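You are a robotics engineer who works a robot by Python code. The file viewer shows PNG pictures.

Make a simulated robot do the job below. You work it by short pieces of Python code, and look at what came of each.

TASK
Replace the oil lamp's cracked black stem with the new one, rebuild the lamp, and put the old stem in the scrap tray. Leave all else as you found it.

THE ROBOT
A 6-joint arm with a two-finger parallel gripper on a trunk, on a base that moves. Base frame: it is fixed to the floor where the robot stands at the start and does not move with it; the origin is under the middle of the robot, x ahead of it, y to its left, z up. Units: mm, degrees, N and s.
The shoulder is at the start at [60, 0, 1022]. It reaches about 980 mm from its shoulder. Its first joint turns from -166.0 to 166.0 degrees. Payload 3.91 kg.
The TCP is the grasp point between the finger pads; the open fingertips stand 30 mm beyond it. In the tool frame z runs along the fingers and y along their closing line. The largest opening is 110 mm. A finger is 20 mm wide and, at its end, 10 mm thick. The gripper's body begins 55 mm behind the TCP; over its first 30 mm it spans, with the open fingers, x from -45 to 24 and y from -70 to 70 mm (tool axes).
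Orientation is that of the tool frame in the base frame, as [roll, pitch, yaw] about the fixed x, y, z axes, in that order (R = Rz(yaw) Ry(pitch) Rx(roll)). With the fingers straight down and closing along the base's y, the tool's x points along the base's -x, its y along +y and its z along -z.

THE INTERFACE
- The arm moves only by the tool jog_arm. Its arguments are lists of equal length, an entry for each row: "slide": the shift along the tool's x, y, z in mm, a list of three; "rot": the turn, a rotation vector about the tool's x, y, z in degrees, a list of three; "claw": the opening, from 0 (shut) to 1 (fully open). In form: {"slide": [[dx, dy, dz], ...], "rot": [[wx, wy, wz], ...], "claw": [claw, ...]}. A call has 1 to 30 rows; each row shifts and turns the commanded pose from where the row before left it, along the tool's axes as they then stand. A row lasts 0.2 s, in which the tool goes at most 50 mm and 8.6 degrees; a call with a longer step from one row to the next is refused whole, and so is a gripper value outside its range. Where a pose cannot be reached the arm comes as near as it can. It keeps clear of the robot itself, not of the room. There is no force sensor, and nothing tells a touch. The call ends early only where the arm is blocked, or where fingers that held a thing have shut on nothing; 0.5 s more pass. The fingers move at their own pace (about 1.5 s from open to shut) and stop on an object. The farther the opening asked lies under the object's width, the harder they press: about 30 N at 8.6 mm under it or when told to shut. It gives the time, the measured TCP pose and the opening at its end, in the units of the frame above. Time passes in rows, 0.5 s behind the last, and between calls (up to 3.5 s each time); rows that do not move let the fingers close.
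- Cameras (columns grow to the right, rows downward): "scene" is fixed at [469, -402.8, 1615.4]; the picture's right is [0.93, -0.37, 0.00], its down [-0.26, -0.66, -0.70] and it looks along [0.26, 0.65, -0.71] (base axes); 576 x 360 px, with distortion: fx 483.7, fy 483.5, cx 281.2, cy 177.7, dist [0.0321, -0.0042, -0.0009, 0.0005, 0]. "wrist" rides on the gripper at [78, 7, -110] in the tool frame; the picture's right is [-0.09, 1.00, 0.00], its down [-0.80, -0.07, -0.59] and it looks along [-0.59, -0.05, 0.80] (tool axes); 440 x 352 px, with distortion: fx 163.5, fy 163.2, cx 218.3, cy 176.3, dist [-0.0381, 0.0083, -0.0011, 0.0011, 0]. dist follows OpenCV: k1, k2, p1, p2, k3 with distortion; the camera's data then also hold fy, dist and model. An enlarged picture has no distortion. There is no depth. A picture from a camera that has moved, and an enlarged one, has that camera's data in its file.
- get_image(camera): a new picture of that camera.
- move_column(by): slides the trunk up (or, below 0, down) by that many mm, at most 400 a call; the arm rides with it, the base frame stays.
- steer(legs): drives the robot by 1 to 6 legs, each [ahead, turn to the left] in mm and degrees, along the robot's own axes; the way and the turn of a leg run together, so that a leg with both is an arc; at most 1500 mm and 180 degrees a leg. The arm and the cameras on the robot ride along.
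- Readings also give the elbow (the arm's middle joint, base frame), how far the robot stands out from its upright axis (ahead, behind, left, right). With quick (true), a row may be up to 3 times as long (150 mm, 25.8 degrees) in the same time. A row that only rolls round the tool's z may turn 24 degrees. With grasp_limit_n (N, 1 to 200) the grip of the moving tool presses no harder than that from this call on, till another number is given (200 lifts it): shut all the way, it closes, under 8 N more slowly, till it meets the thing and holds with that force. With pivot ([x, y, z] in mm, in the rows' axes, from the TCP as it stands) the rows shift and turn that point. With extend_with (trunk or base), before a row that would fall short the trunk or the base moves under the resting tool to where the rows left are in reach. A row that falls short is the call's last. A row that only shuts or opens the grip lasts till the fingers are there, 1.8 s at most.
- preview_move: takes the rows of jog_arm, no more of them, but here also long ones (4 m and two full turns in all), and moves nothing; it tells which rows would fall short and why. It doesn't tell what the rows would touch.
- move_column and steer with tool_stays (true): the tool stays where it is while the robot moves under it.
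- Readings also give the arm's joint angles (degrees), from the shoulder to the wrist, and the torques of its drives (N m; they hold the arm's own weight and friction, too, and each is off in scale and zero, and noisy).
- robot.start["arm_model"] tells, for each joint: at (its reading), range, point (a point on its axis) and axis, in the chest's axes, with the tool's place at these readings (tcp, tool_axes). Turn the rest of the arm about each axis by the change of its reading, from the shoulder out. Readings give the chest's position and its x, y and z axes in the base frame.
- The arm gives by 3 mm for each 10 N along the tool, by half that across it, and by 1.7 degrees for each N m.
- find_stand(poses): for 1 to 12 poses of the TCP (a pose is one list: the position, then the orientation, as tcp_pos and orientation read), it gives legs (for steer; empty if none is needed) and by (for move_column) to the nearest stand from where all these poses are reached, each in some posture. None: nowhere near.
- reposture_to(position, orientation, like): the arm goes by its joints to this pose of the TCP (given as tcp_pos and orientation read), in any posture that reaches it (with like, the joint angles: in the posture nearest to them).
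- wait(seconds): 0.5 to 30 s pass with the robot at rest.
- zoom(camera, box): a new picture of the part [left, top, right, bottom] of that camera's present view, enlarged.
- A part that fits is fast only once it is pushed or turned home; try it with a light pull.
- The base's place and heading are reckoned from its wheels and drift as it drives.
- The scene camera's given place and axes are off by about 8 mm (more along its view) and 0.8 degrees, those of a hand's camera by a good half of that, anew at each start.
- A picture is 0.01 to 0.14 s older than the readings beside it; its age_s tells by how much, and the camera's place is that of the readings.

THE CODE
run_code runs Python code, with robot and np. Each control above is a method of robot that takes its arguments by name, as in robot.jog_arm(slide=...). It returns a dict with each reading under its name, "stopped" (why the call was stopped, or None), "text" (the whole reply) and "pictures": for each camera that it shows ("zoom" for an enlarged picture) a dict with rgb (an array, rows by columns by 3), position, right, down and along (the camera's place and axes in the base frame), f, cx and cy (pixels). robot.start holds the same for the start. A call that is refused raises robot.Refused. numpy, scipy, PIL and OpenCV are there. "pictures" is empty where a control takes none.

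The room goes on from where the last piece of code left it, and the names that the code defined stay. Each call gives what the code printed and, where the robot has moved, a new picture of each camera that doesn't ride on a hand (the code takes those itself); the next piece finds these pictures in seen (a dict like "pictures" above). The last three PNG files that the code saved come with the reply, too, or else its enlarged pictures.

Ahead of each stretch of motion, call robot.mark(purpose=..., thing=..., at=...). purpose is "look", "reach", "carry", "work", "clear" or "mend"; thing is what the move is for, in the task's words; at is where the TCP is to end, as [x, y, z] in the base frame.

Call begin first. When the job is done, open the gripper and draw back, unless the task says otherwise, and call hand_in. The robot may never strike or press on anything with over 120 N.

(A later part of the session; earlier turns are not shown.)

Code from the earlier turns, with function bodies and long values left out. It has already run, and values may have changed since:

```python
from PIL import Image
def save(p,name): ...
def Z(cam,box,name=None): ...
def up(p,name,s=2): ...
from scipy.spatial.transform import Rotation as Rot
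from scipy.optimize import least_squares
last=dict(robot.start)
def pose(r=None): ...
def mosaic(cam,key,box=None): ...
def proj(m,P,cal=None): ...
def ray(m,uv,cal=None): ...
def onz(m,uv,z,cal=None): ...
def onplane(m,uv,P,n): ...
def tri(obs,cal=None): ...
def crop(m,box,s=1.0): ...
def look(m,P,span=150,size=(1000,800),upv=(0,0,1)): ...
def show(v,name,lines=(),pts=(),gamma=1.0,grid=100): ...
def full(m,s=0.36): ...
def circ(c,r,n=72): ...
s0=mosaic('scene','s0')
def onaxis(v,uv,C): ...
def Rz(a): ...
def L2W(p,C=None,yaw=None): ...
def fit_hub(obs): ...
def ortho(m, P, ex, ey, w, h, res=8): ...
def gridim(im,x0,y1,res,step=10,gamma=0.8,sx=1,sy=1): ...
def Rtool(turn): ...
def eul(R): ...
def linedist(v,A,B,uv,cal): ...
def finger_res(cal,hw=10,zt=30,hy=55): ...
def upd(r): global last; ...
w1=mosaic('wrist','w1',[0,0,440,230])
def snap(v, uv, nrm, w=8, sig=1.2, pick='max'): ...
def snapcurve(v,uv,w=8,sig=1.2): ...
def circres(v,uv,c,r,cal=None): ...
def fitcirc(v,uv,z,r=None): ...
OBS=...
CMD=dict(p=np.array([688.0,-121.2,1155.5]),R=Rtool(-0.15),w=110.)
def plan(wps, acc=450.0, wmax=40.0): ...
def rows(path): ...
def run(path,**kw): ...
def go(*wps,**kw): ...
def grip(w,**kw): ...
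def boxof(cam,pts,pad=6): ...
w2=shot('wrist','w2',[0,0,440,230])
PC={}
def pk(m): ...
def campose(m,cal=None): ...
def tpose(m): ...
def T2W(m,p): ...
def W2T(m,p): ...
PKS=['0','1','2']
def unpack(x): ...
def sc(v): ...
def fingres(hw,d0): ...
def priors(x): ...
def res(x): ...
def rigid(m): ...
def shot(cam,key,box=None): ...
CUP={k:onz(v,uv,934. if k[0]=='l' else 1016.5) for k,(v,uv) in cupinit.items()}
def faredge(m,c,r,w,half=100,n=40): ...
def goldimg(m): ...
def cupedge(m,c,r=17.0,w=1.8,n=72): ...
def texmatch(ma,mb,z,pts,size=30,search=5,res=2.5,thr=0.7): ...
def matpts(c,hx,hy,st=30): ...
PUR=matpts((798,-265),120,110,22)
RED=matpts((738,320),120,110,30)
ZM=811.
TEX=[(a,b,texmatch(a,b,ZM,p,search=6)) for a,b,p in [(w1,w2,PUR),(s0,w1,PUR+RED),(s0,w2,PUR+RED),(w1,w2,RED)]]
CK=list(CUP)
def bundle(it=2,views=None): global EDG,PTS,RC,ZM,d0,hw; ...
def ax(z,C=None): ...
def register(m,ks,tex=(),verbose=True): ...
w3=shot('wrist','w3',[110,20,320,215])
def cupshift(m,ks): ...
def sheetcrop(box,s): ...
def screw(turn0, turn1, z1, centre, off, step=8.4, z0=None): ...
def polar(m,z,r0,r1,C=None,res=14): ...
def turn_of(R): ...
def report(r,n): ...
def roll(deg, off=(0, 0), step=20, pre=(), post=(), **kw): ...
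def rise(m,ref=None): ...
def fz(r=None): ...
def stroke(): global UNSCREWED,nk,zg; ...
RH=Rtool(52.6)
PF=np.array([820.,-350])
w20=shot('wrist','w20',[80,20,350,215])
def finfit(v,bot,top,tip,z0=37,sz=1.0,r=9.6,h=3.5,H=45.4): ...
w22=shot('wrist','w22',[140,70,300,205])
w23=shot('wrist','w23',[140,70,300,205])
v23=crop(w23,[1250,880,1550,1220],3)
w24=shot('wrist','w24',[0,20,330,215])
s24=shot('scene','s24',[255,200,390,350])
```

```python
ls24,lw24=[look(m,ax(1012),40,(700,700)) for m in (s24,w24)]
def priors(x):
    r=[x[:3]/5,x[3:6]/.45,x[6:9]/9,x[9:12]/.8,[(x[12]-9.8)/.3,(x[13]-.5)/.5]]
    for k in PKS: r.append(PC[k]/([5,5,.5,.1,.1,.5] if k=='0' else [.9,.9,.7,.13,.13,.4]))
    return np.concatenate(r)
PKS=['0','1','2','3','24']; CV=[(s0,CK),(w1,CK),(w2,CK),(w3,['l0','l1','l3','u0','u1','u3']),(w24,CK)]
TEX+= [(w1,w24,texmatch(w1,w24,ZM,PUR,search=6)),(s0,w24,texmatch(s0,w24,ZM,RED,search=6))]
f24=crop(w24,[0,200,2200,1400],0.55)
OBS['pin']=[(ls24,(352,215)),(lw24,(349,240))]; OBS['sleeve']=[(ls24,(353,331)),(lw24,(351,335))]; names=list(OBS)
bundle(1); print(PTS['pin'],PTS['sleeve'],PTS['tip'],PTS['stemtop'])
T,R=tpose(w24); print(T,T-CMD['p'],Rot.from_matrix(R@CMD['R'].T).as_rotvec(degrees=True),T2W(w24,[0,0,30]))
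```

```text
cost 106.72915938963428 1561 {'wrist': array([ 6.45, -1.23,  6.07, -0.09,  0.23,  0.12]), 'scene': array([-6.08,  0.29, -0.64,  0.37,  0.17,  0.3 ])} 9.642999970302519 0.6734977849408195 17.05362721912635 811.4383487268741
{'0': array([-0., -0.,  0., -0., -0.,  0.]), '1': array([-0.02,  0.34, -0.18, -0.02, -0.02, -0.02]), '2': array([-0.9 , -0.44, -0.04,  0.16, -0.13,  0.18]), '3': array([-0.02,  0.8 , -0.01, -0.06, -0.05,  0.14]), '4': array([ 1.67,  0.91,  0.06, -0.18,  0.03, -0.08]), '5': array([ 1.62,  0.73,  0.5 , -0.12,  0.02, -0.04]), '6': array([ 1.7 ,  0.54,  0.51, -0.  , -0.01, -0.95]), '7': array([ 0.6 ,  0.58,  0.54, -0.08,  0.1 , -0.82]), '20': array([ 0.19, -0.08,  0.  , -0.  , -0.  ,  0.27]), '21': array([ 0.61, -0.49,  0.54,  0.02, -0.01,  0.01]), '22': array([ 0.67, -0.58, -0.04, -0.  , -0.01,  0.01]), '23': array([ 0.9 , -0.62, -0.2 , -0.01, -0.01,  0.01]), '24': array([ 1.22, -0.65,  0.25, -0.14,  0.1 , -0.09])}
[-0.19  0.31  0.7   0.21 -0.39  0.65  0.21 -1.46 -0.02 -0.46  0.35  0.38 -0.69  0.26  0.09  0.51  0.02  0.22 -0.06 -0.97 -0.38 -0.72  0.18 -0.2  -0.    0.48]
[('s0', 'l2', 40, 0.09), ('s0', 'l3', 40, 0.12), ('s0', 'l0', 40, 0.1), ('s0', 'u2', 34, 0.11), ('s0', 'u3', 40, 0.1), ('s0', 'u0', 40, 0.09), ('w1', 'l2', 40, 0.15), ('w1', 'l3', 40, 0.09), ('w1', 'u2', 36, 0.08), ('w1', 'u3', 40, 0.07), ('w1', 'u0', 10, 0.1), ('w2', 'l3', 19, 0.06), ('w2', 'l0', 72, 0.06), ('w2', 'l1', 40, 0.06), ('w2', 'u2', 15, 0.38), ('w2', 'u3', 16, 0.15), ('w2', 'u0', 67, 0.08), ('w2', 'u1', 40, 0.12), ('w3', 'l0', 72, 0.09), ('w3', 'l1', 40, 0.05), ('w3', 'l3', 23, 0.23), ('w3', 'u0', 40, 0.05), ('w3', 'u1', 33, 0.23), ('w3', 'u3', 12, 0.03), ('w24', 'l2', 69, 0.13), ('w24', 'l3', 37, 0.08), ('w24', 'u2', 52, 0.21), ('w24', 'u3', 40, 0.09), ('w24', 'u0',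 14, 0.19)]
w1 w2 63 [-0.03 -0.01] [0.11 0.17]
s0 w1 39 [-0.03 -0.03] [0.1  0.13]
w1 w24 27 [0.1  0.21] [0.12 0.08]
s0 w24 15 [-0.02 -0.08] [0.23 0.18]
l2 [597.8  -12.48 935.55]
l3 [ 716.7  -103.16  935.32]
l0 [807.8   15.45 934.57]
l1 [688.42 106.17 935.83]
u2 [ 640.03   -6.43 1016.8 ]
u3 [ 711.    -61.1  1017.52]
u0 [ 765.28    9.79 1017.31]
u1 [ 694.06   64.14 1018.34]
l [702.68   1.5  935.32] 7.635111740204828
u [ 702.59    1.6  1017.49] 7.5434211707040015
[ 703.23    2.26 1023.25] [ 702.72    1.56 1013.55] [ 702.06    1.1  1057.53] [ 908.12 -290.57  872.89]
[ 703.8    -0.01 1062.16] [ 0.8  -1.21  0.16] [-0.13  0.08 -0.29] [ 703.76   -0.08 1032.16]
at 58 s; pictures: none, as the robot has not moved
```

```python
C0=np.array([702.65,1.55,0]); YAW=7.55
def register(m,ks,tex=(),verbose=True):
    k_=pk(m); PC.setdefault(k_,np.zeros(6)); TT=[]
    for ref,z,pts in tex:
        t=texmatch(ref,m,z,pts)
        if len(t): TT.append((onz(ref,t[:,0],z),t[:,1],z))
    for w in (3.,1.8):
        E=[(k,cupedge(m,CUP[k],w=w)) for k in ks]; E=[e for e in E if len(e[1])]
        def f(x):
            PC[k_]=x; return np.concatenate([x/[.9,.9,.7,.12,.12,.4]]+[circres(m,uv,CUP[k],RC)/0.3 for k,uv in E]+[(onz(m,uv,z)-P)[:,:2].ravel()/0.4 for P,uv,z in TT])
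        s=least_squares(f,PC[k_],loss='soft_l1'); PC[k_]=s.x
    T,R=tpose(m)
    if verbose: print('reg',[(k,len(uv),np.abs(circres(m,uv,CUP[k],RC)).mean().round(2).item()) for k,uv in E],[(len(P),np.median(np.abs(onz(m,uv,z)-P)[:,:2]).round(2).item()) for P,uv,z in TT],'PC',s.x,'\n  TCP',T,'TCP-cmd',T-m['cmd']['p'],'rot-cmd',Rot.from_matrix(R@m['cmd']['R'].T).as_rotvec(degrees=True),'tips-axis',T2W(m,[0,0,30])-C0)
    return T,R
RH=Rtool(52.8)
go(dict(p=[702.2,1.6,1040],R=RH,v=90),dict(p=[702.2,1.6,991.5],v=70))
w25=shot('wrist','w25',[60,20,370,215]); register(w25,CK)
s25=shot('scene','s25',[255,200,390,350])
show(crop(w25,[500,200,2400,1400],0.6),'a.png',[circ(c,RC) for c in CUP.values()],gamma=.8)
fl=lambda m:[T2W(m,[[9.65*sx,sy*(m['opening']/2+.67),z] for sx,z in ((1,-30),(1,30),(-1,30),(-1,-30))]) for sy in (1,-1)]
show(look(s25,ax(970),100),'b.png',fl(s25),gamma=.8)
```

```text
t 60.0 rows 6 cmd [702.2   1.6 991.5] err [ 0.2 -0.4  0.3] [0.14 0.02 0.1 ] open 50.3 stopped None 
   q [-0.2, 2.2, 0.0, 130.6, 0.1, 47.1, -53.0] tau [-0.08, -10.05, -0.17, -7.05, -0.07, -0.17, 0.12]
tcp by camera - cmd [-0.94 -0.12  1.8 ]
reg [('l2', 27, 0.08), ('l3', 37, 0.07), ('u2', 17, 0.17), ('u3', 39, 0.12)] [] PC [-0.08  0.02 -0.67 -0.02  0.06 -0.01] 
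  TCP [701.74   1.36 991.88] TCP-cmd [-0.46 -0.24  0.38] rot-cmd [0.09 0.06 0.04] tips-axis [ -0.94  -0.14 961.88]
at 60 s; pictures: scene, a.png, b.png
```

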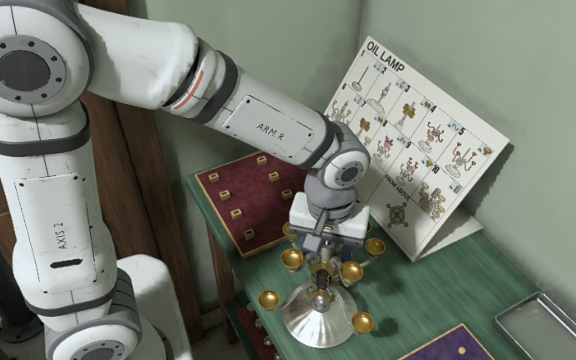

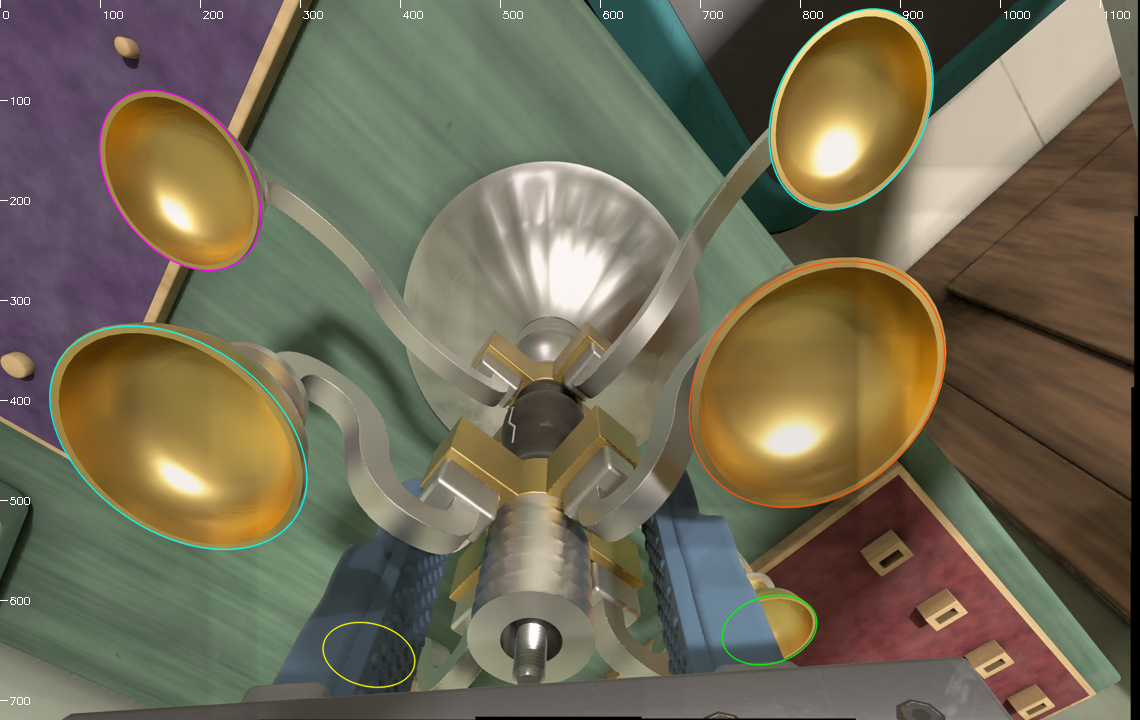

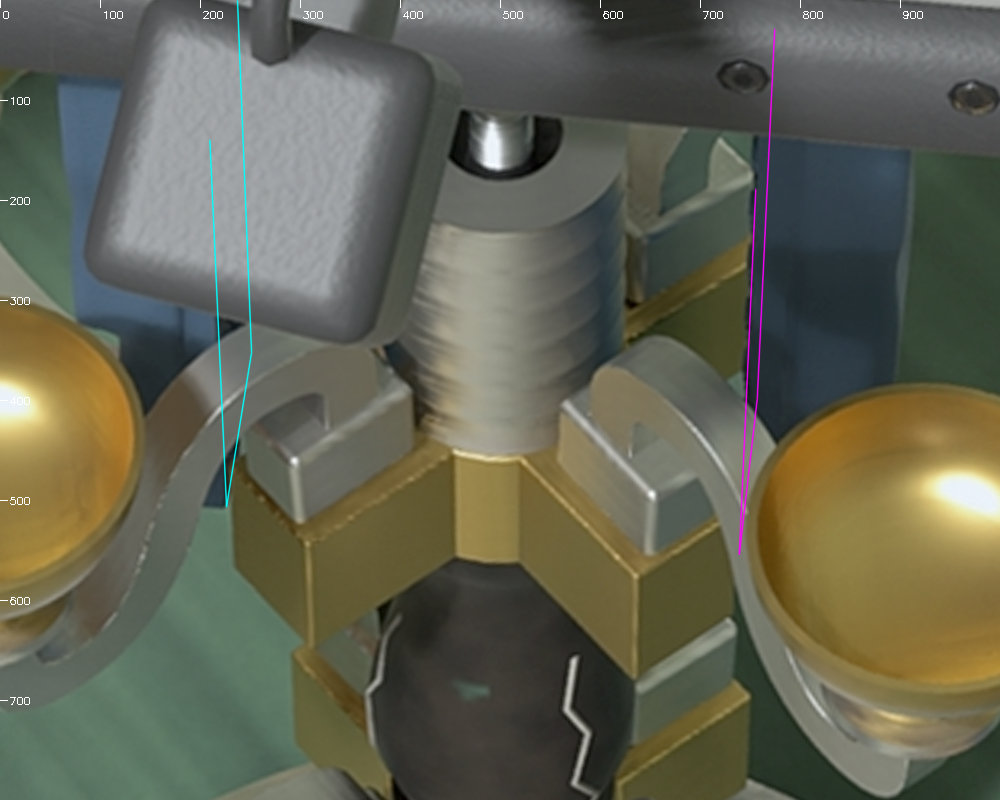

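```python
p=CMD['p']+[0.7,0.1,-0.7]
run([(p,RH,45),(p,RH,0)],grasp_limit_n=35)
w26=shot('wrist','w26',[60,20,370,215]); register(w26,CK)
s26=shot('scene','s26',[255,200,390,350]); print(cupshift(s26,CK))
show(crop(w26,[500,200,2400,1400],0.6),'a.png',[circ(c,RC) for c in CUP.values()],gamma=.8)
```

```text
t 61.5 rows 2 cmd [702.9   1.7 990.8] err [-1.5 -0.8  0. ] [-0.06 -0.08  0.  ] open 37.8 stopped None 
   q [-0.2, 2.4, 0.0, 130.5, 0.0, 47.1, -52.9] tau [-0.05, -7.95, -0.08, -6.15, -0.07, -0.28, 0.01]
tcp by camera - cmd [-0.11 -1.8   1.12]
reg [('l2', 27, 0.12), ('l3', 37, 0.1), ('l1', 7, 0.84), ('u2', 17, 0.13), ('u3', 40, 0.21)] [] PC [ 0.57  1.16 -0.19 -0.09  0.14 -0.  ] 
  TCP [702.67   1.56 991.17] TCP-cmd [-0.23 -0.14  0.37] rot-cmd [-0.11  0.09  0.02] tips-axis [ -0.03  -0.05 961.17]
{'l2': array([ 0.19, -0.27]), 'l3': array([0.13, 0.09]), 'l0': array([0.13, 0.18]), 'u2': array([ 0.19, -0.32]), 'u3': array([ 0.38, -0.24])}
at 62 s; pictures: scene, a.png
```

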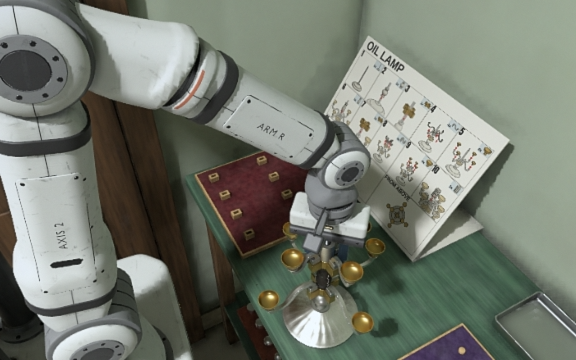

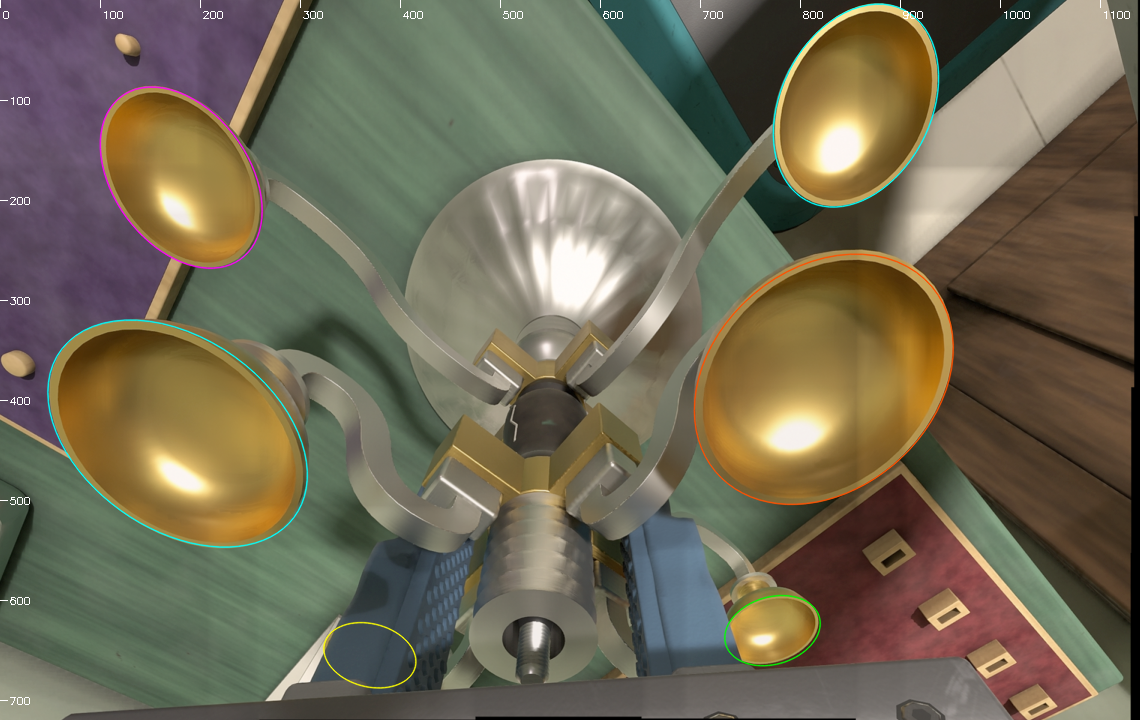

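```python
HUBCMD=CMD['p'].copy(); PH=np.array([800.,-215])
robot.mark(purpose='carry',thing="oil lamp's upper hub with its arms and sleeve",at=[800,-215,844])
go(dict(p=HUBCMD+[0,0,12],v=25)); print('pull',fz())
if fz()<15:
    go(dict(p=HUBCMD+[0,0,80],v=40)); print('pull',fz())
w27=shot('wrist','w27',[60,20,370,215]); register(w27,['l0','l1','l2','l3'],[(w1,ZM,PUR)])
s27=shot('scene','s27',[255,170,390,350]); print(cupshift(s27,['l0','l1','l2','l3']))
show(crop(w27,[500,200,2400,1400],0.6),'a.png',gamma=.8); show(look(s27,ax(1010),170),'b.png',gamma=.8)
```

```text
t 62.6 rows 3 cmd [ 702.9    1.7 1002.8] err [ 0.1 -0.1 -0.9] [-0. -0.  0.] open 37.8 stopped None 
   q [-0.2, 1.3, 0.0, 129.6, 0.1, 49.2, -52.9] tau [-0.24, -11.68, 0.27, -9.14, 0.01, -0.22, 0.1]
pull 6.199938574938577
t 64.8 rows 9 cmd [ 702.9    1.7 1070.8] err [-1.2 -0.9  1.4] [-0.06 -0.08  0.  ] open 37.8 stopped None 
   q [-0.2, -4.0, 0.0, 123.1, 0.1, 60.9, -52.9] tau [-0.14, -10.13, 0.08, -10.29, -0.2, -0.17, 0.1]
pull 5.670531326781328
tcp by camera - cmd [ 0.49 -0.66  1.99]
reg [('l0', 6, 0.07), ('l2', 67, 0.13), ('l3', 37, 0.07)] [(18, 0.04)] PC [ 0.23  0.43 -0.49 -0.    0.04 -0.02] 
  TCP [ 702.78    1.35 1072.  ] TCP-cmd [-0.12 -0.35  1.2 ] rot-cmd [ 0.04 -0.01 -0.01] tips-axis [   0.14   -0.18 1042.  ]
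{'l0': array([0.14, 0.13]), 'l2': array([ 0.16, -0.28]), 'l3': array([0.15, 0.11])}
at 65 s; pictures: scene, a.png, b.png
```

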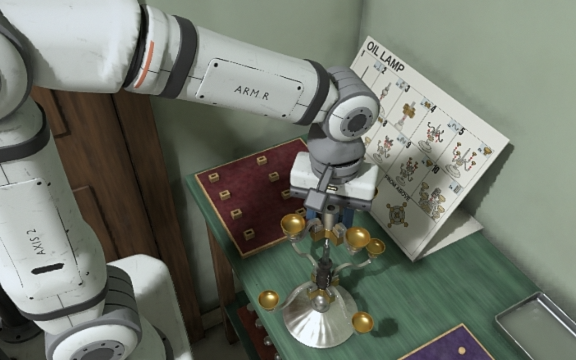

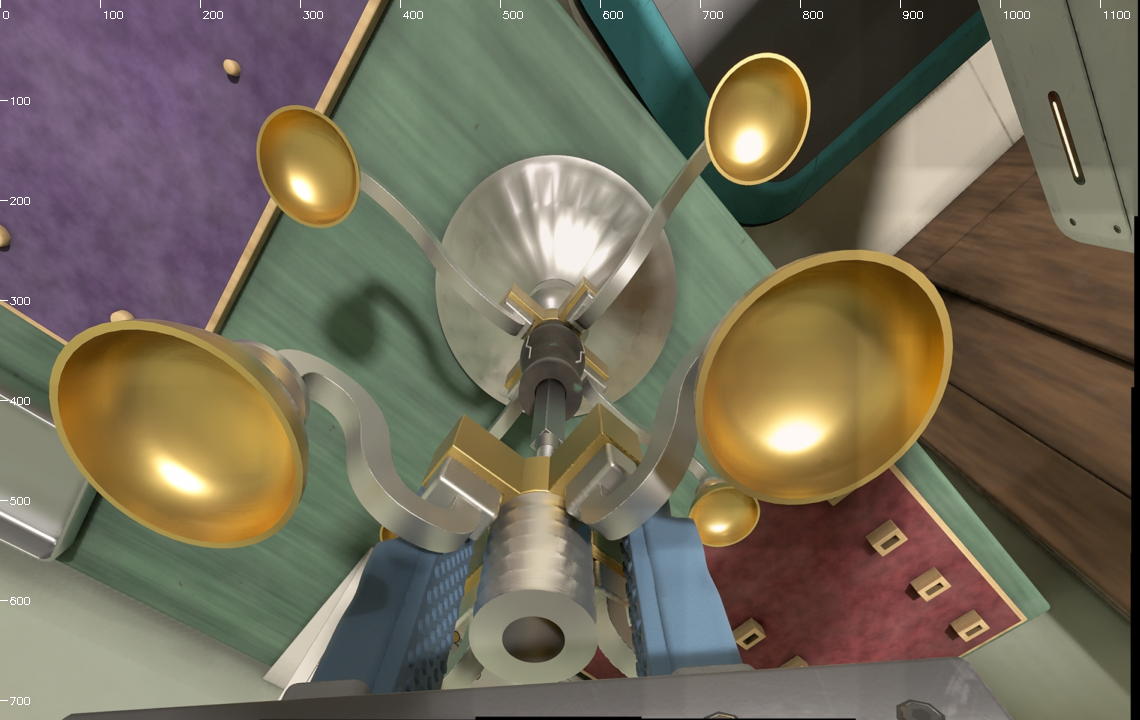

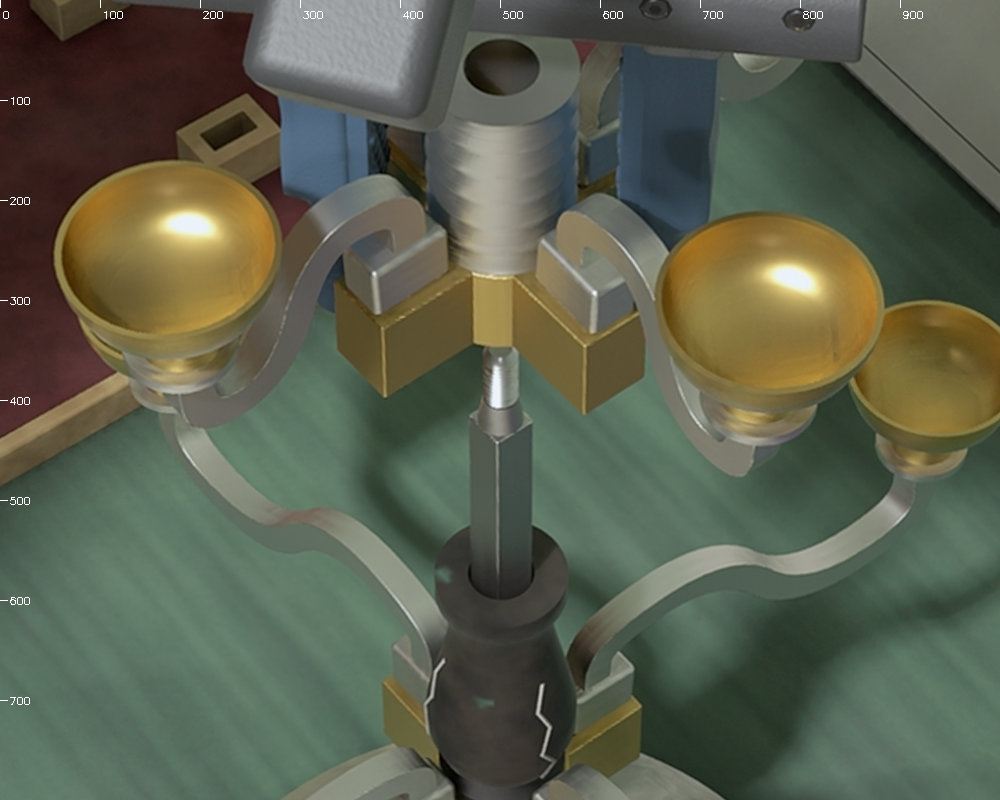

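```python
run(plan([dict(p=[*PH,1066],v=150,b=85),dict(p=[*PH,860],v=150),dict(p=[*PH,846],v=30)],acc=300))
t0=np.array(last['joint torques'])
def touch(zmin,step=1.5,thr=1.6):
    t0=last['joint torques'][1]
    while CMD['p'][2]-step>=zmin-1e-6:
        run([(CMD['p']-[0,0,step],CMD['R'],CMD['w'])])
        if last['joint torques'][1]-t0>thr: print('touch'); return True
    return False
w28=shot('wrist','w28',[60,20,370,215]); register(w28,[],[(w1,ZM,matpts((780,-240),100,90,14))])
show(crop(w28,[500,200,2400,1400],0.6),'a.png',gamma=.8)
```

```text
t 69.2 rows 20 cmd [ 800. -215.  846.] err [-0.6 -1.9  0.5] [-0. -0.  0.] open 37.8 stopped None 
   q [25.7, 33.9, 0.0, 111.0, 0.1, 35.2, -78.8] tau [0.27, -22.67, -0.08, -7.1, -0.15, -0.11, 0.03]
tcp by camera - cmd [-0.78 -1.03  0.72]
reg [] [(11, 0.02)] PC [ 0.66  0.11 -0.13  0.   -0.01  0.08] 
  TCP [ 799.97 -216.36  846.49] TCP-cmd [-0.03 -1.36  0.49] rot-cmd [0.07 0.03 0.09] tips-axis [  97.31 -217.87  816.49]
at 69 s; pictures: scene, a.png
```

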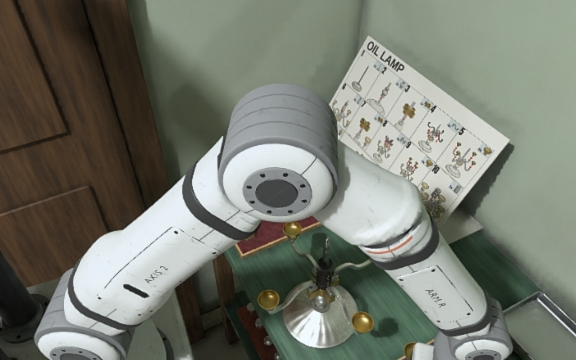

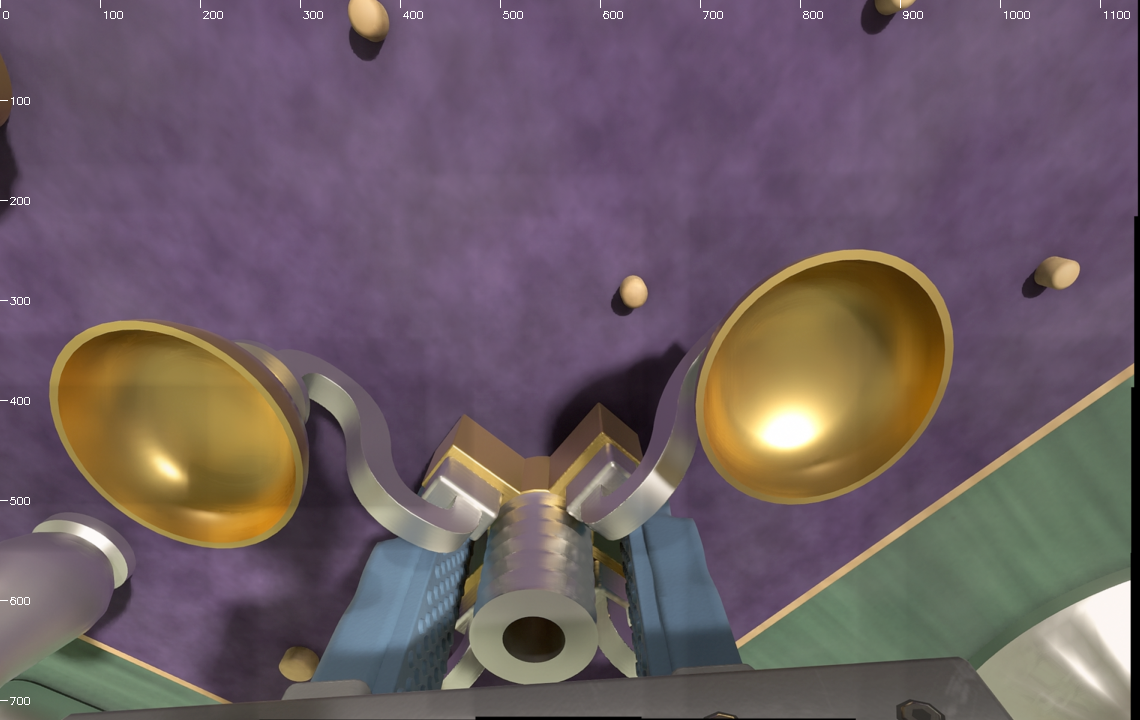

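```python
t0=last['joint torques'][1]
go(dict(p=[*PH,842],v=12))
if last['joint torques'][1]-t0<1.6: touch(839,1.2,1.2)
```

```text
t 69.9 rows 2 cmd [ 800. -215.  842.] err [-1.6 -0.7  0.8] [-0. -0.  0.] open 37.8 stopped None 
   q [25.6, 34.3, 0.0, 111.1, 0.1, 34.7, -78.8] tau [0.01, -22.06, 0.15, -7.46, -0.13, -0.21, 0.1]
t 70.6 rows 1 cmd [ 800.  -215.   840.8] err [-1.5 -1.   2.5] [-0.06 -0.08  0.  ] open 37.8 stopped None 
   q [25.5, 34.2, 0.0, 111.2, 0.0, 34.5, -78.7] tau [0.05, -20.46, -0.07, -6.81, 0.03, 0.1, -0.02]
touch
at 71 s; pictures: scene
```

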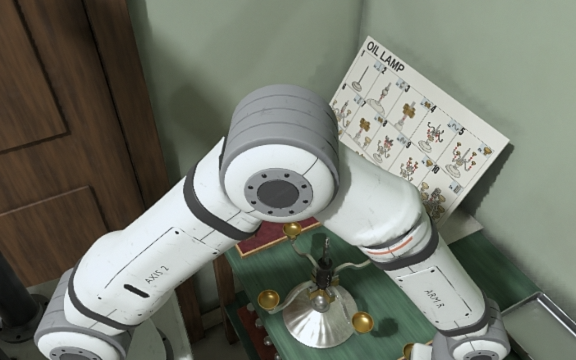

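```python
robot.mark(purpose='clear',thing="oil lamp's upper hub with its arms and sleeve",at=[800,-215,920])
run([(CMD['p'],RH,50)])
w29=shot('wrist','w29',[60,20,370,215]); register(w29,[],[(w1,ZM,matpts((780,-240),100,90,14))])
show(crop(w29,[500,200,2400,1400],0.6),'a.png',gamma=.8)
robot.mark(purpose='reach',thing="cracked black stem",at=[702.7,1.6,978])
go(dict(p=[*PH,915],v=100),dict(p=[*PH,1080],v=240,b=100),dict(p=[702.7,1.8,1080],w=38,v=220,b=18),dict(p=[702.7,1.8,1050],v=120),dict(p=[702.7,1.8,978],v=90))
w30=shot('wrist','w30',[60,20,370,215]); register(w30,['l0','l1','l2','l3'],[(w1,ZM,PUR)])
s30=shot('scene','s30',[255,200,390,350])
show(crop(w30,[500,200,2400,1400],0.6),'b.png',gamma=.7); show(look(s30,ax(950),100),'c.png',fl(s30),gamma=.7)
```

```text
t 71.3 rows 1 cmd [ 800.  -215.   840.8] err [-2.6 -0.1  0.4] [-0.06 -0.08  0.  ] open 49.9 stopped None 
   q [25.5, 34.4, 0.0, 111.1, 0.0, 34.5, -78.6] tau [0.23, -19.65, -0.26, -5.28, -0.13, -0.19, 0.07]
tcp by camera - cmd [-0.84  0.94  1.67]
reg [] [(10, 0.04)] PC [ 1.29 -0.56  0.41 -0.02 -0.01  0.08] 
  TCP [ 799.57 -215.14  842.25] TCP-cmd [-0.43 -0.14  1.45] rot-cmd [ 0.03 -0.03  0.08] tips-axis [  96.93 -216.68  812.25]
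t 75.8 rows 20 cmd [702.7   1.8 978. ] err [-1.7 -0.7  2.1] [-0.04 -0.22 -0.  ] open 37.9 stopped None 
   q [-0.2, 3.4, 0.0, 131.5, 0.1, 45.0, -52.9] tau [0.24, -10.39, 0.13, -6.73, -0.04, -0.14, 0.02]
tcp by camera - cmd [-1.61  0.2   2.46]
reg [('l2', 30, 0.07), ('l3', 33, 0.12)] [(1, 0.22)] PC [ 0.86  0.14 -0.19  0.03  0.09 -0.07] 
  TCP [701.9    1.69 980.09] TCP-cmd [-0.8  -0.11  2.09] rot-cmd [ 0.04 -0.07 -0.03] tips-axis [ -0.71   0.16 950.09]
at 76 s; pictures: scene, a.png, b.png, c.png
```

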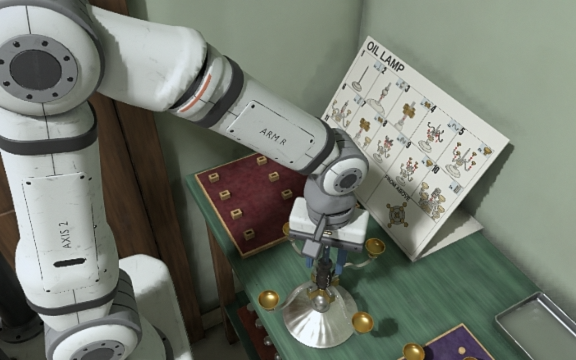

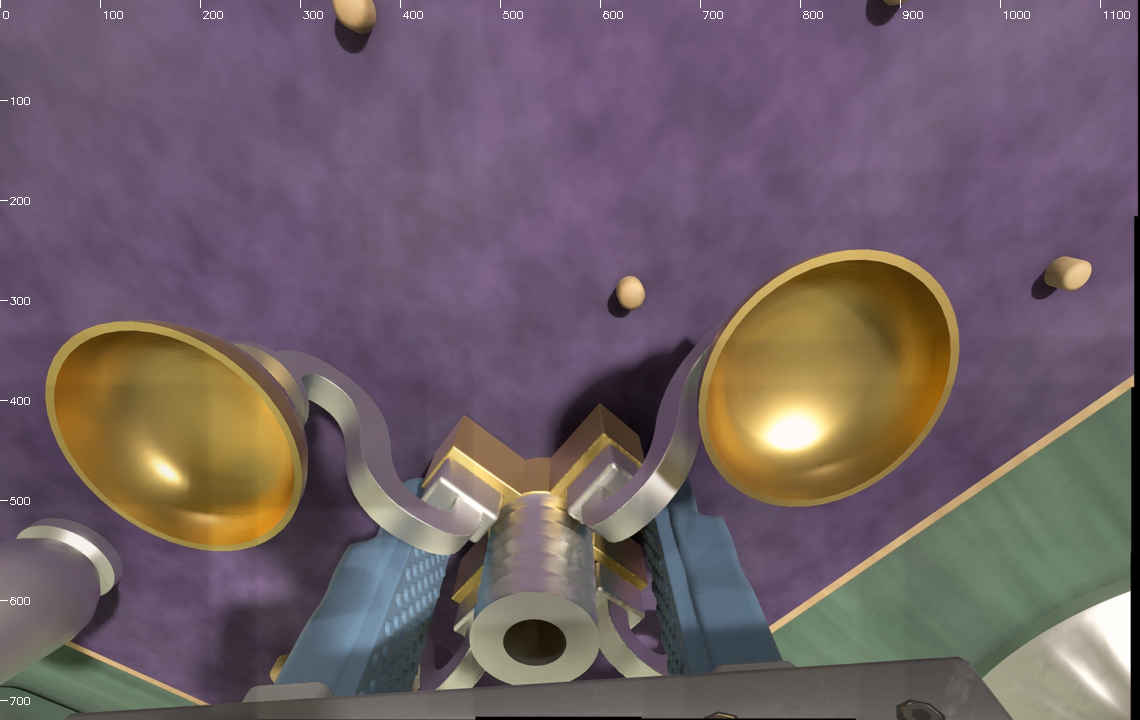

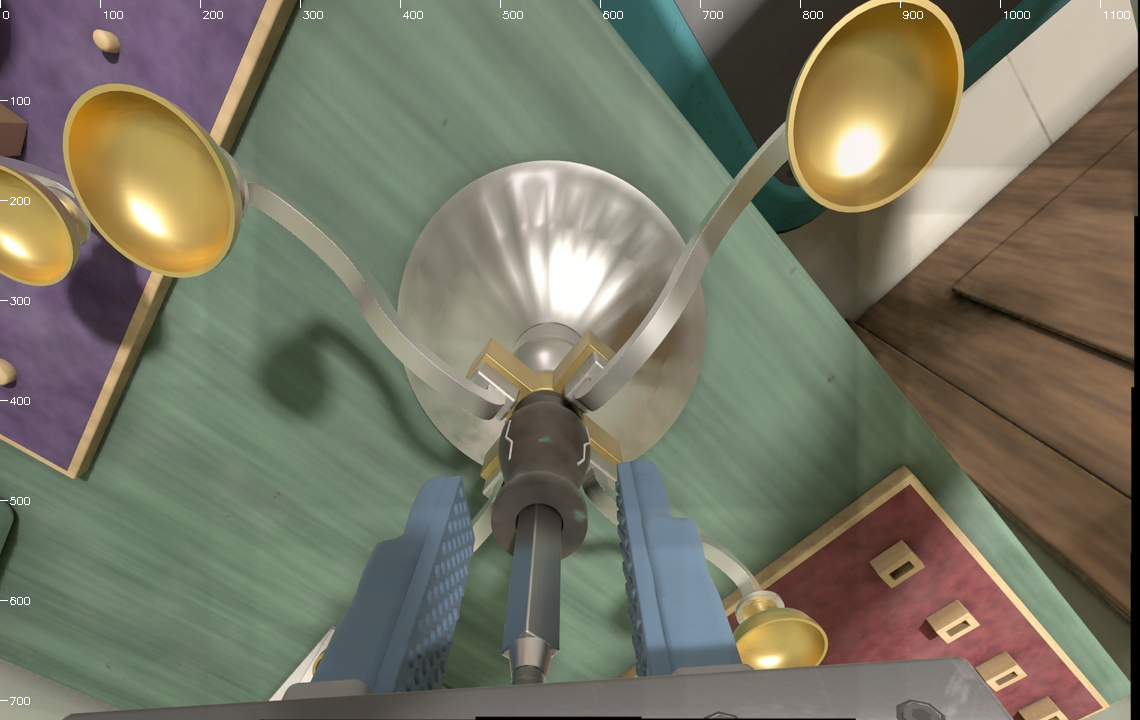

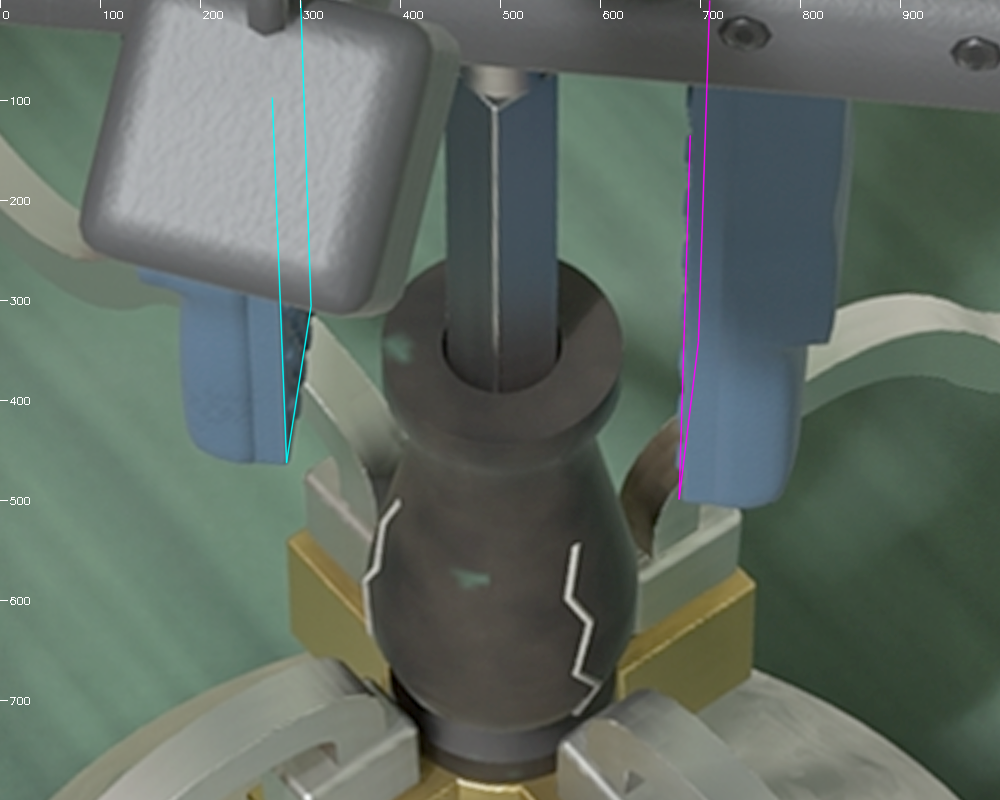

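```python
p=CMD['p']+[0.6,-0.1,-2]
run([(p,RH,31),(p,RH,0)],grasp_limit_n=25)
w31=shot('wrist','w31',[60,20,370,215]); register(w31,['l0','l1','l2','l3'])
PO=np.array([885.,-345])
robot.mark(purpose='carry',thing="cracked black stem",at=[885,-345,893])
go(dict(p=p+[0,0,140],v=50)); print('pull',fz())
w32=shot('wrist','w32',[60,20,370,215]); register(w32,['l0','l1','l2','l3'],[(w1,ZM,PUR)])
s32=shot('scene','s32',[255,170,390,350]); print(cupshift(s32,['l0','l1','l2','l3']))
Image.fromarray(np.hstack([show(crop(m,[1250,780,1550,1200],2),None,gamma=.6) for m in (w31,w32)])).save('a.png'); show(look(s32,ax(1040),120),'b.png',gamma=.7)
```

```text
t 76.8 rows 2 cmd [703.3   1.7 976. ] err [-0.8 -1.2  1.6] [ 0.02 -0.14 -0.  ] open 23.7 stopped None 
   q [-0.1, 3.7, 0.0, 131.5, 0.1, 44.7, -53.0] tau [-0.18, -9.81, 0.07, -7.06, -0.15, -0.17, 0.09]
tcp by camera - cmd [-1.44 -0.13  2.24]
reg [('l0', 14, 0.08), ('l2', 32, 0.07), ('l3', 33, 0.13)] [] PC [ 0.47  0.29  0.08  0.    0.11 -0.03] 
  TCP [702.65   1.33 978.  ] TCP-cmd [-0.65 -0.37  2.  ] rot-cmd [0.06 0.02 0.  ] tips-axis [ -0.01  -0.19 948.  ]
t 80.2 rows 15 cmd [ 703.3    1.7 1116. ] err [-0.3  0.3  0. ] [-0.04 -0.22 -0.  ] open 23.8 stopped None 
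   q [-0.3, -6.4, 0.0, 118.2, 0.0, 68.1, -52.8] tau [0.7, -7.57, 0.1, -9.07, -0.12, -0.05, -0.01]
pull 0.6693028255528272
tcp by camera - cmd [-1.43  0.52  0.56]
reg [('l0', 27, 0.09), ('l1', 7, 0.33), ('l2', 64, 0.13), ('l3', 37, 0.09)] [(2, 0.22)] PC [ 0.12  0.39 -0.27 -0.06 -0.01 -0.01] 
  TCP [ 702.55    2.5  1116.01] TCP-cmd [-0.75  0.8   0.01] rot-cmd [-0.06 -0.18 -0.03] tips-axis [   0.      0.92 1086.01]
{'l0': array([0.14, 0.14]), 'l2': array([ 0.16, -0.28]), 'l3': array([0.13, 0.1 ])}
at 80 s; pictures: scene, a.png, b.png
```

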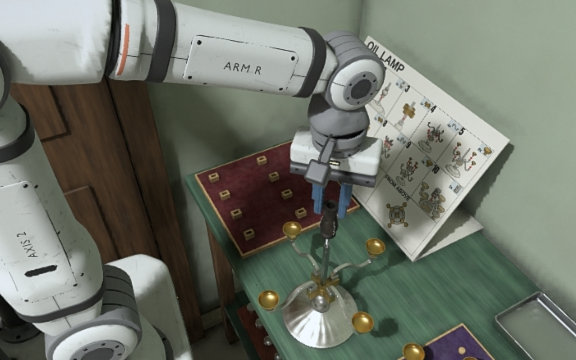

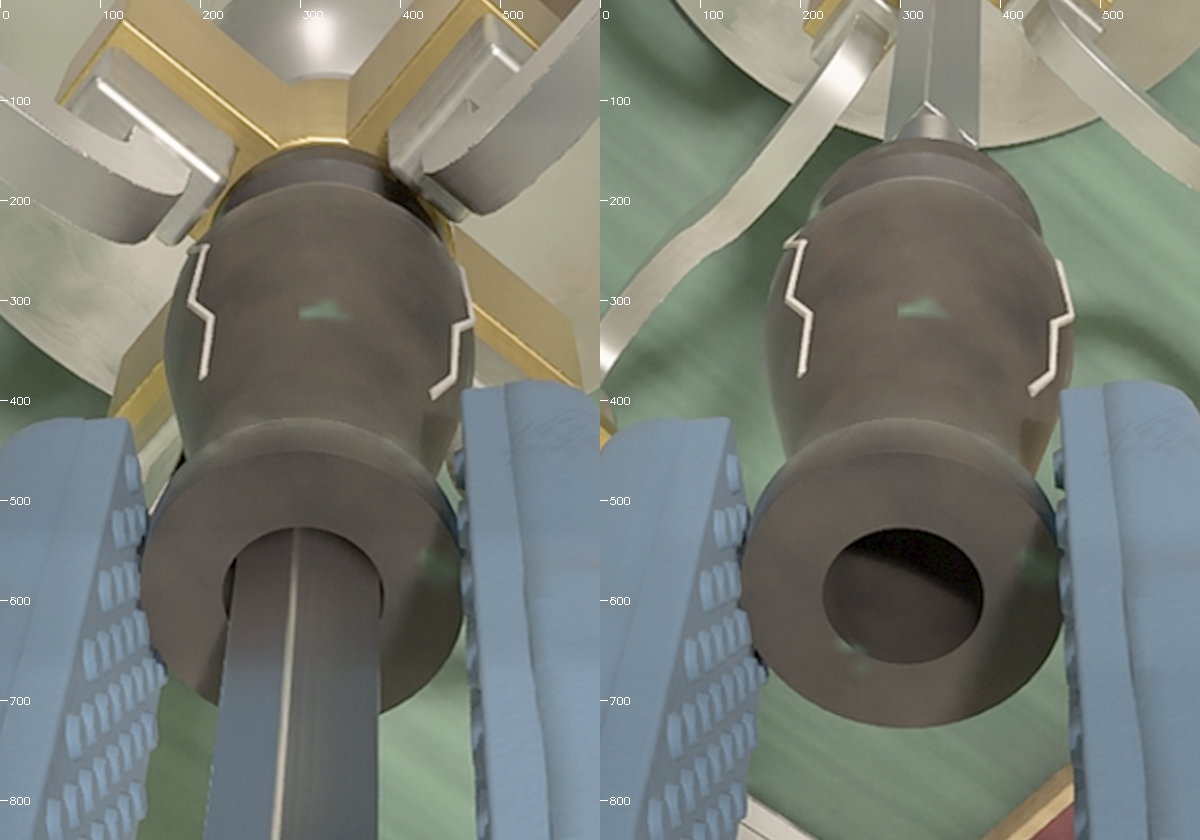

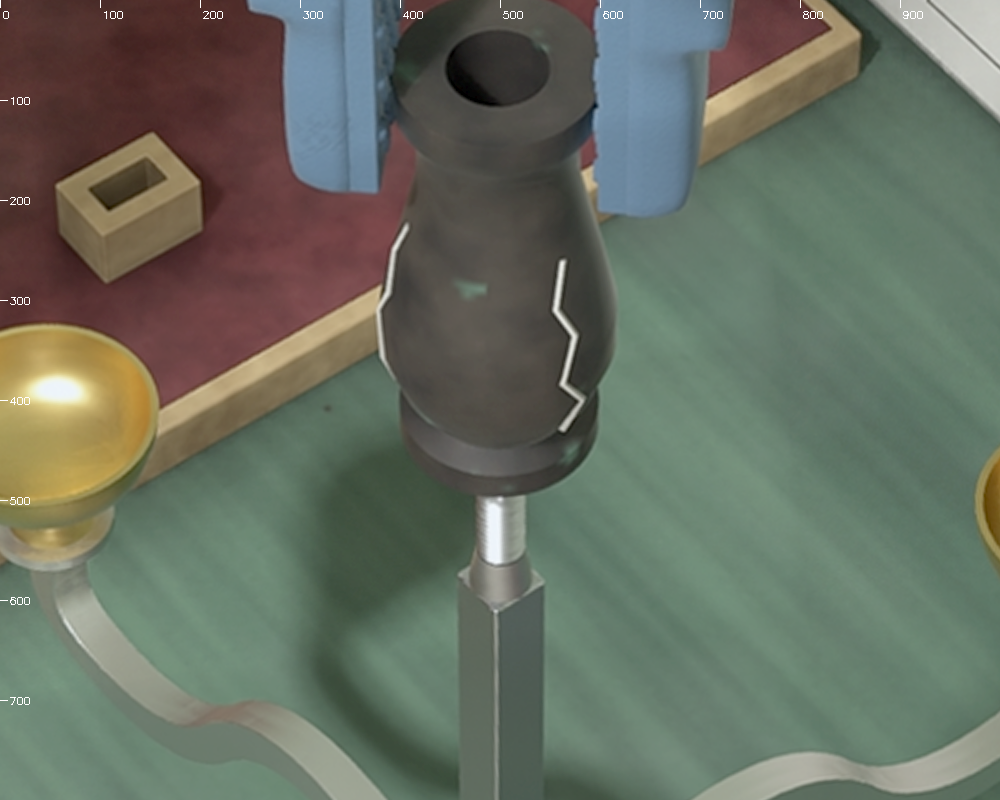

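```python
go(dict(p=[*PO,1100],v=230,b=120),dict(p=[*PO,910],v=200),dict(p=[*PO,894],v=35))
w33=shot('wrist','w33',[60,20,370,215]); register(w33,[],[(w1,ZM,matpts((850,-310),90,70,14))])
show(crop(w33,[500,200,2400,1400],0.6),'a.png',gamma=.8)
t0=last['joint torques'][1]
go(dict(p=[*PO,890.5],v=12))
if last['joint torques'][1]-t0<1.3: touch(888,1.2,1.2)
```

```text
t 84.3 rows 18 cmd [ 885. -345.  894.] err [-0.9 -1.9 -1.3] [-0.04 -0.22 -0.  ] open 23.8 stopped None 
   q [32.9, 45.2, 0.0, 79.3, 0.1, 55.4, -86.0] tau [0.61, -25.38, 0.15, -7.96, -0.1, -0.22, 0.01]
tcp by camera - cmd [ 0.59 -0.31  0.46]
reg [] [(26, 0.06)] PC [ 0.74 -1.07  0.4   0.01  0.07 -0.03] 
  TCP [ 885.58 -347.18  893.98] TCP-cmd [ 0.58 -2.18 -0.02] rot-cmd [ 0.03 -0.08 -0.02] tips-axis [ 182.97 -348.71  863.98]
t 84.8 rows 2 cmd [ 885.  -345.   890.5] err [-0.8 -0.7  0.6] [-0.04 -0.22 -0.  ] open 23.8 stopped None 
   q [32.9, 45.3, 0.0, 79.5, 0.1, 55.1, -86.0] tau [-1.26, -22.49, 0.11, -7.21, 0.18, -0.3, 0.09]
at 85 s; pictures: scene, a.png
```

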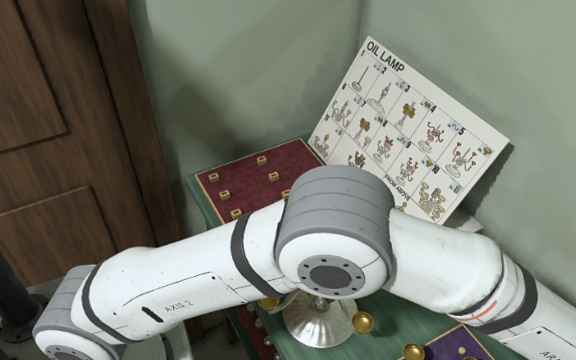

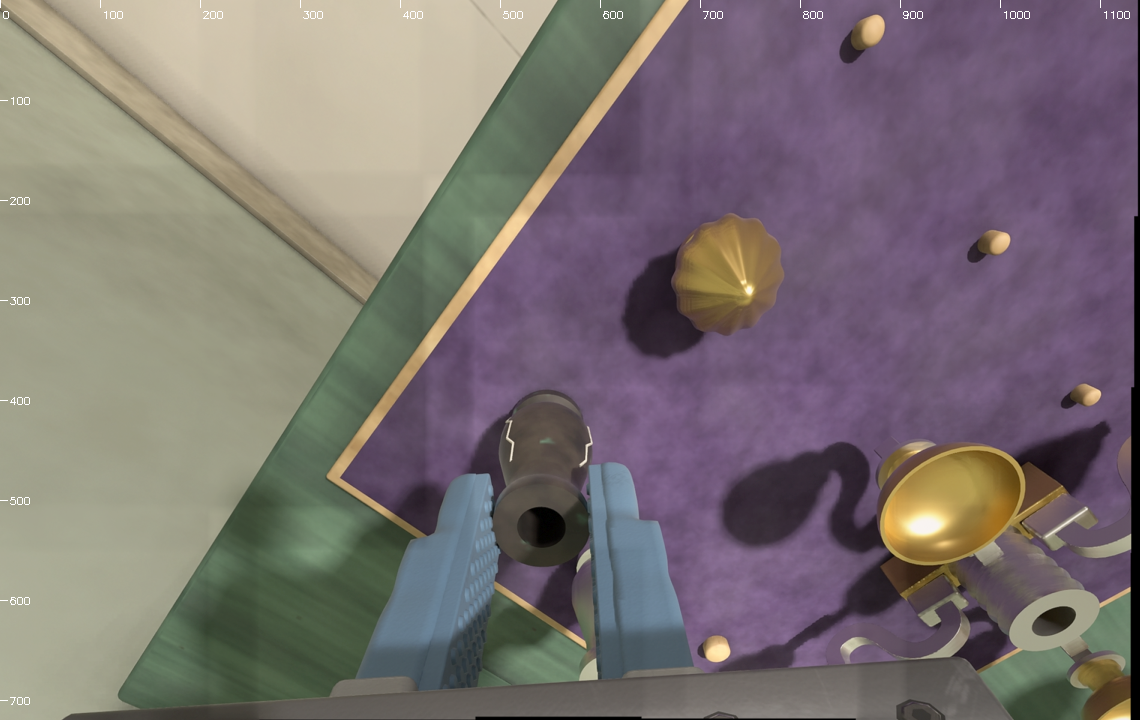

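```python
robot.mark(purpose='clear',thing="cracked black stem",at=[885,-345,920])
grip(38)
w34=shot('wrist','w34',[140,60,330,205]); register(w34,[],[(w33,ZM,matpts((850,-320),90,70,12))])
PN=np.array([908.0,-289.8])
robot.mark(purpose='reach',thing="new stem",at=[908,-290.5,892])
go(dict(p=[*PO,922],v=100,b=14),dict(p=[*PN,922],v=130,b=14),dict(p=[*PN,892],v=60))
w35=shot('wrist','w35',[100,20,370,205]); register(w35,[],[(w33,ZM,matpts((850,-310),90,70,12)),(w1,ZM,matpts((850,-310),90,70,12))])
v34,v35=[crop(m,[1250,780,1550,1200],2) for m in (w34,w35)]
Image.fromarray(np.hstack([show(v,None,gamma=.6) for v in (v34,v35)])).save('a.png'); show(crop(w35,[500,200,2400,1400],0.6),'b.png',gamma=.8)
def ring(m,c,r,w=8):
    c=np.array(c,float)
    for ww in (w,4,2.5):
        uv,g=snapcurve(m,proj(m,circ(c,r)),ww); c,r2,f=fitcirc(m,uv,c[2])
    return c,r2,np.median(np.abs(f))
print(ring(w34,[885.5,-346.5,873.5],6,12),ring(w35,[908,-290.6,873.5],6,12),ring(w35,[908,-290.6,873.5],12,12))
```

```text
t 85.6 rows 1 cmd [ 885.  -345.   890.5] err [-1.  -1.9 -0.2] [-0.06 -0.08  0.  ] open 38.3 stopped None 
   q [32.8, 45.5, 0.0, 79.5, 0.0, 55.0, -85.9] tau [0.08, -24.81, 0.14, -7.28, -0.07, -0.2, 0.01]
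tcp by camera - cmd [-0.61 -1.5  -0.28]
reg [] [(12, 0.03)] PC [ 0.84 -0.15 -0.15 -0.   -0.02  0.01] 
  TCP [ 885.04 -346.86  890.11] TCP-cmd [ 0.04 -1.86 -0.39] rot-cmd [ 0.   -0.04  0.07] tips-axis [ 182.41 -348.4   860.11]
t 87.6 rows 8 cmd [ 908.  -289.8  892. ] err [ 0.4 -0.3 -1.9] [-0.06 -0.08  0.  ] open 38.3 stopped None 
   q [27.4, 44.3, 0.0, 81.5, 0.0, 54.2, -80.5] tau [0.43, -24.42, -0.08, -7.26, -0.04, -0.19, 0.01]
tcp by camera - cmd [ 0.26 -0.55 -0.33]
reg [] [(8, 0.05), (10, 0.04)] PC [ 0.58 -0.9   0.73 -0.    0.   -0.1 ] 
  TCP [ 908.91 -291.13  891.61] TCP-cmd [ 0.91 -1.33 -0.39] rot-cmd [-0.01 -0.08 -0.08] tips-axis [ 206.31 -292.68  861.61]
(array([ 885.08, -347.13,  873.5 ]), np.float64(5.972088476580431), np.float64(0.012478318691955259)) (array([ 907.59, -290.62,  873.5 ]), np.float64(5.942671204771299), np.float64(0.01940120346970886)) (array([ 907.6 , -290.63,  873.5 ]), np.float64(12.02950109548944), np.float64(0.014419180311353585))
at 88 s; pictures: scene, a.png, b.png
```

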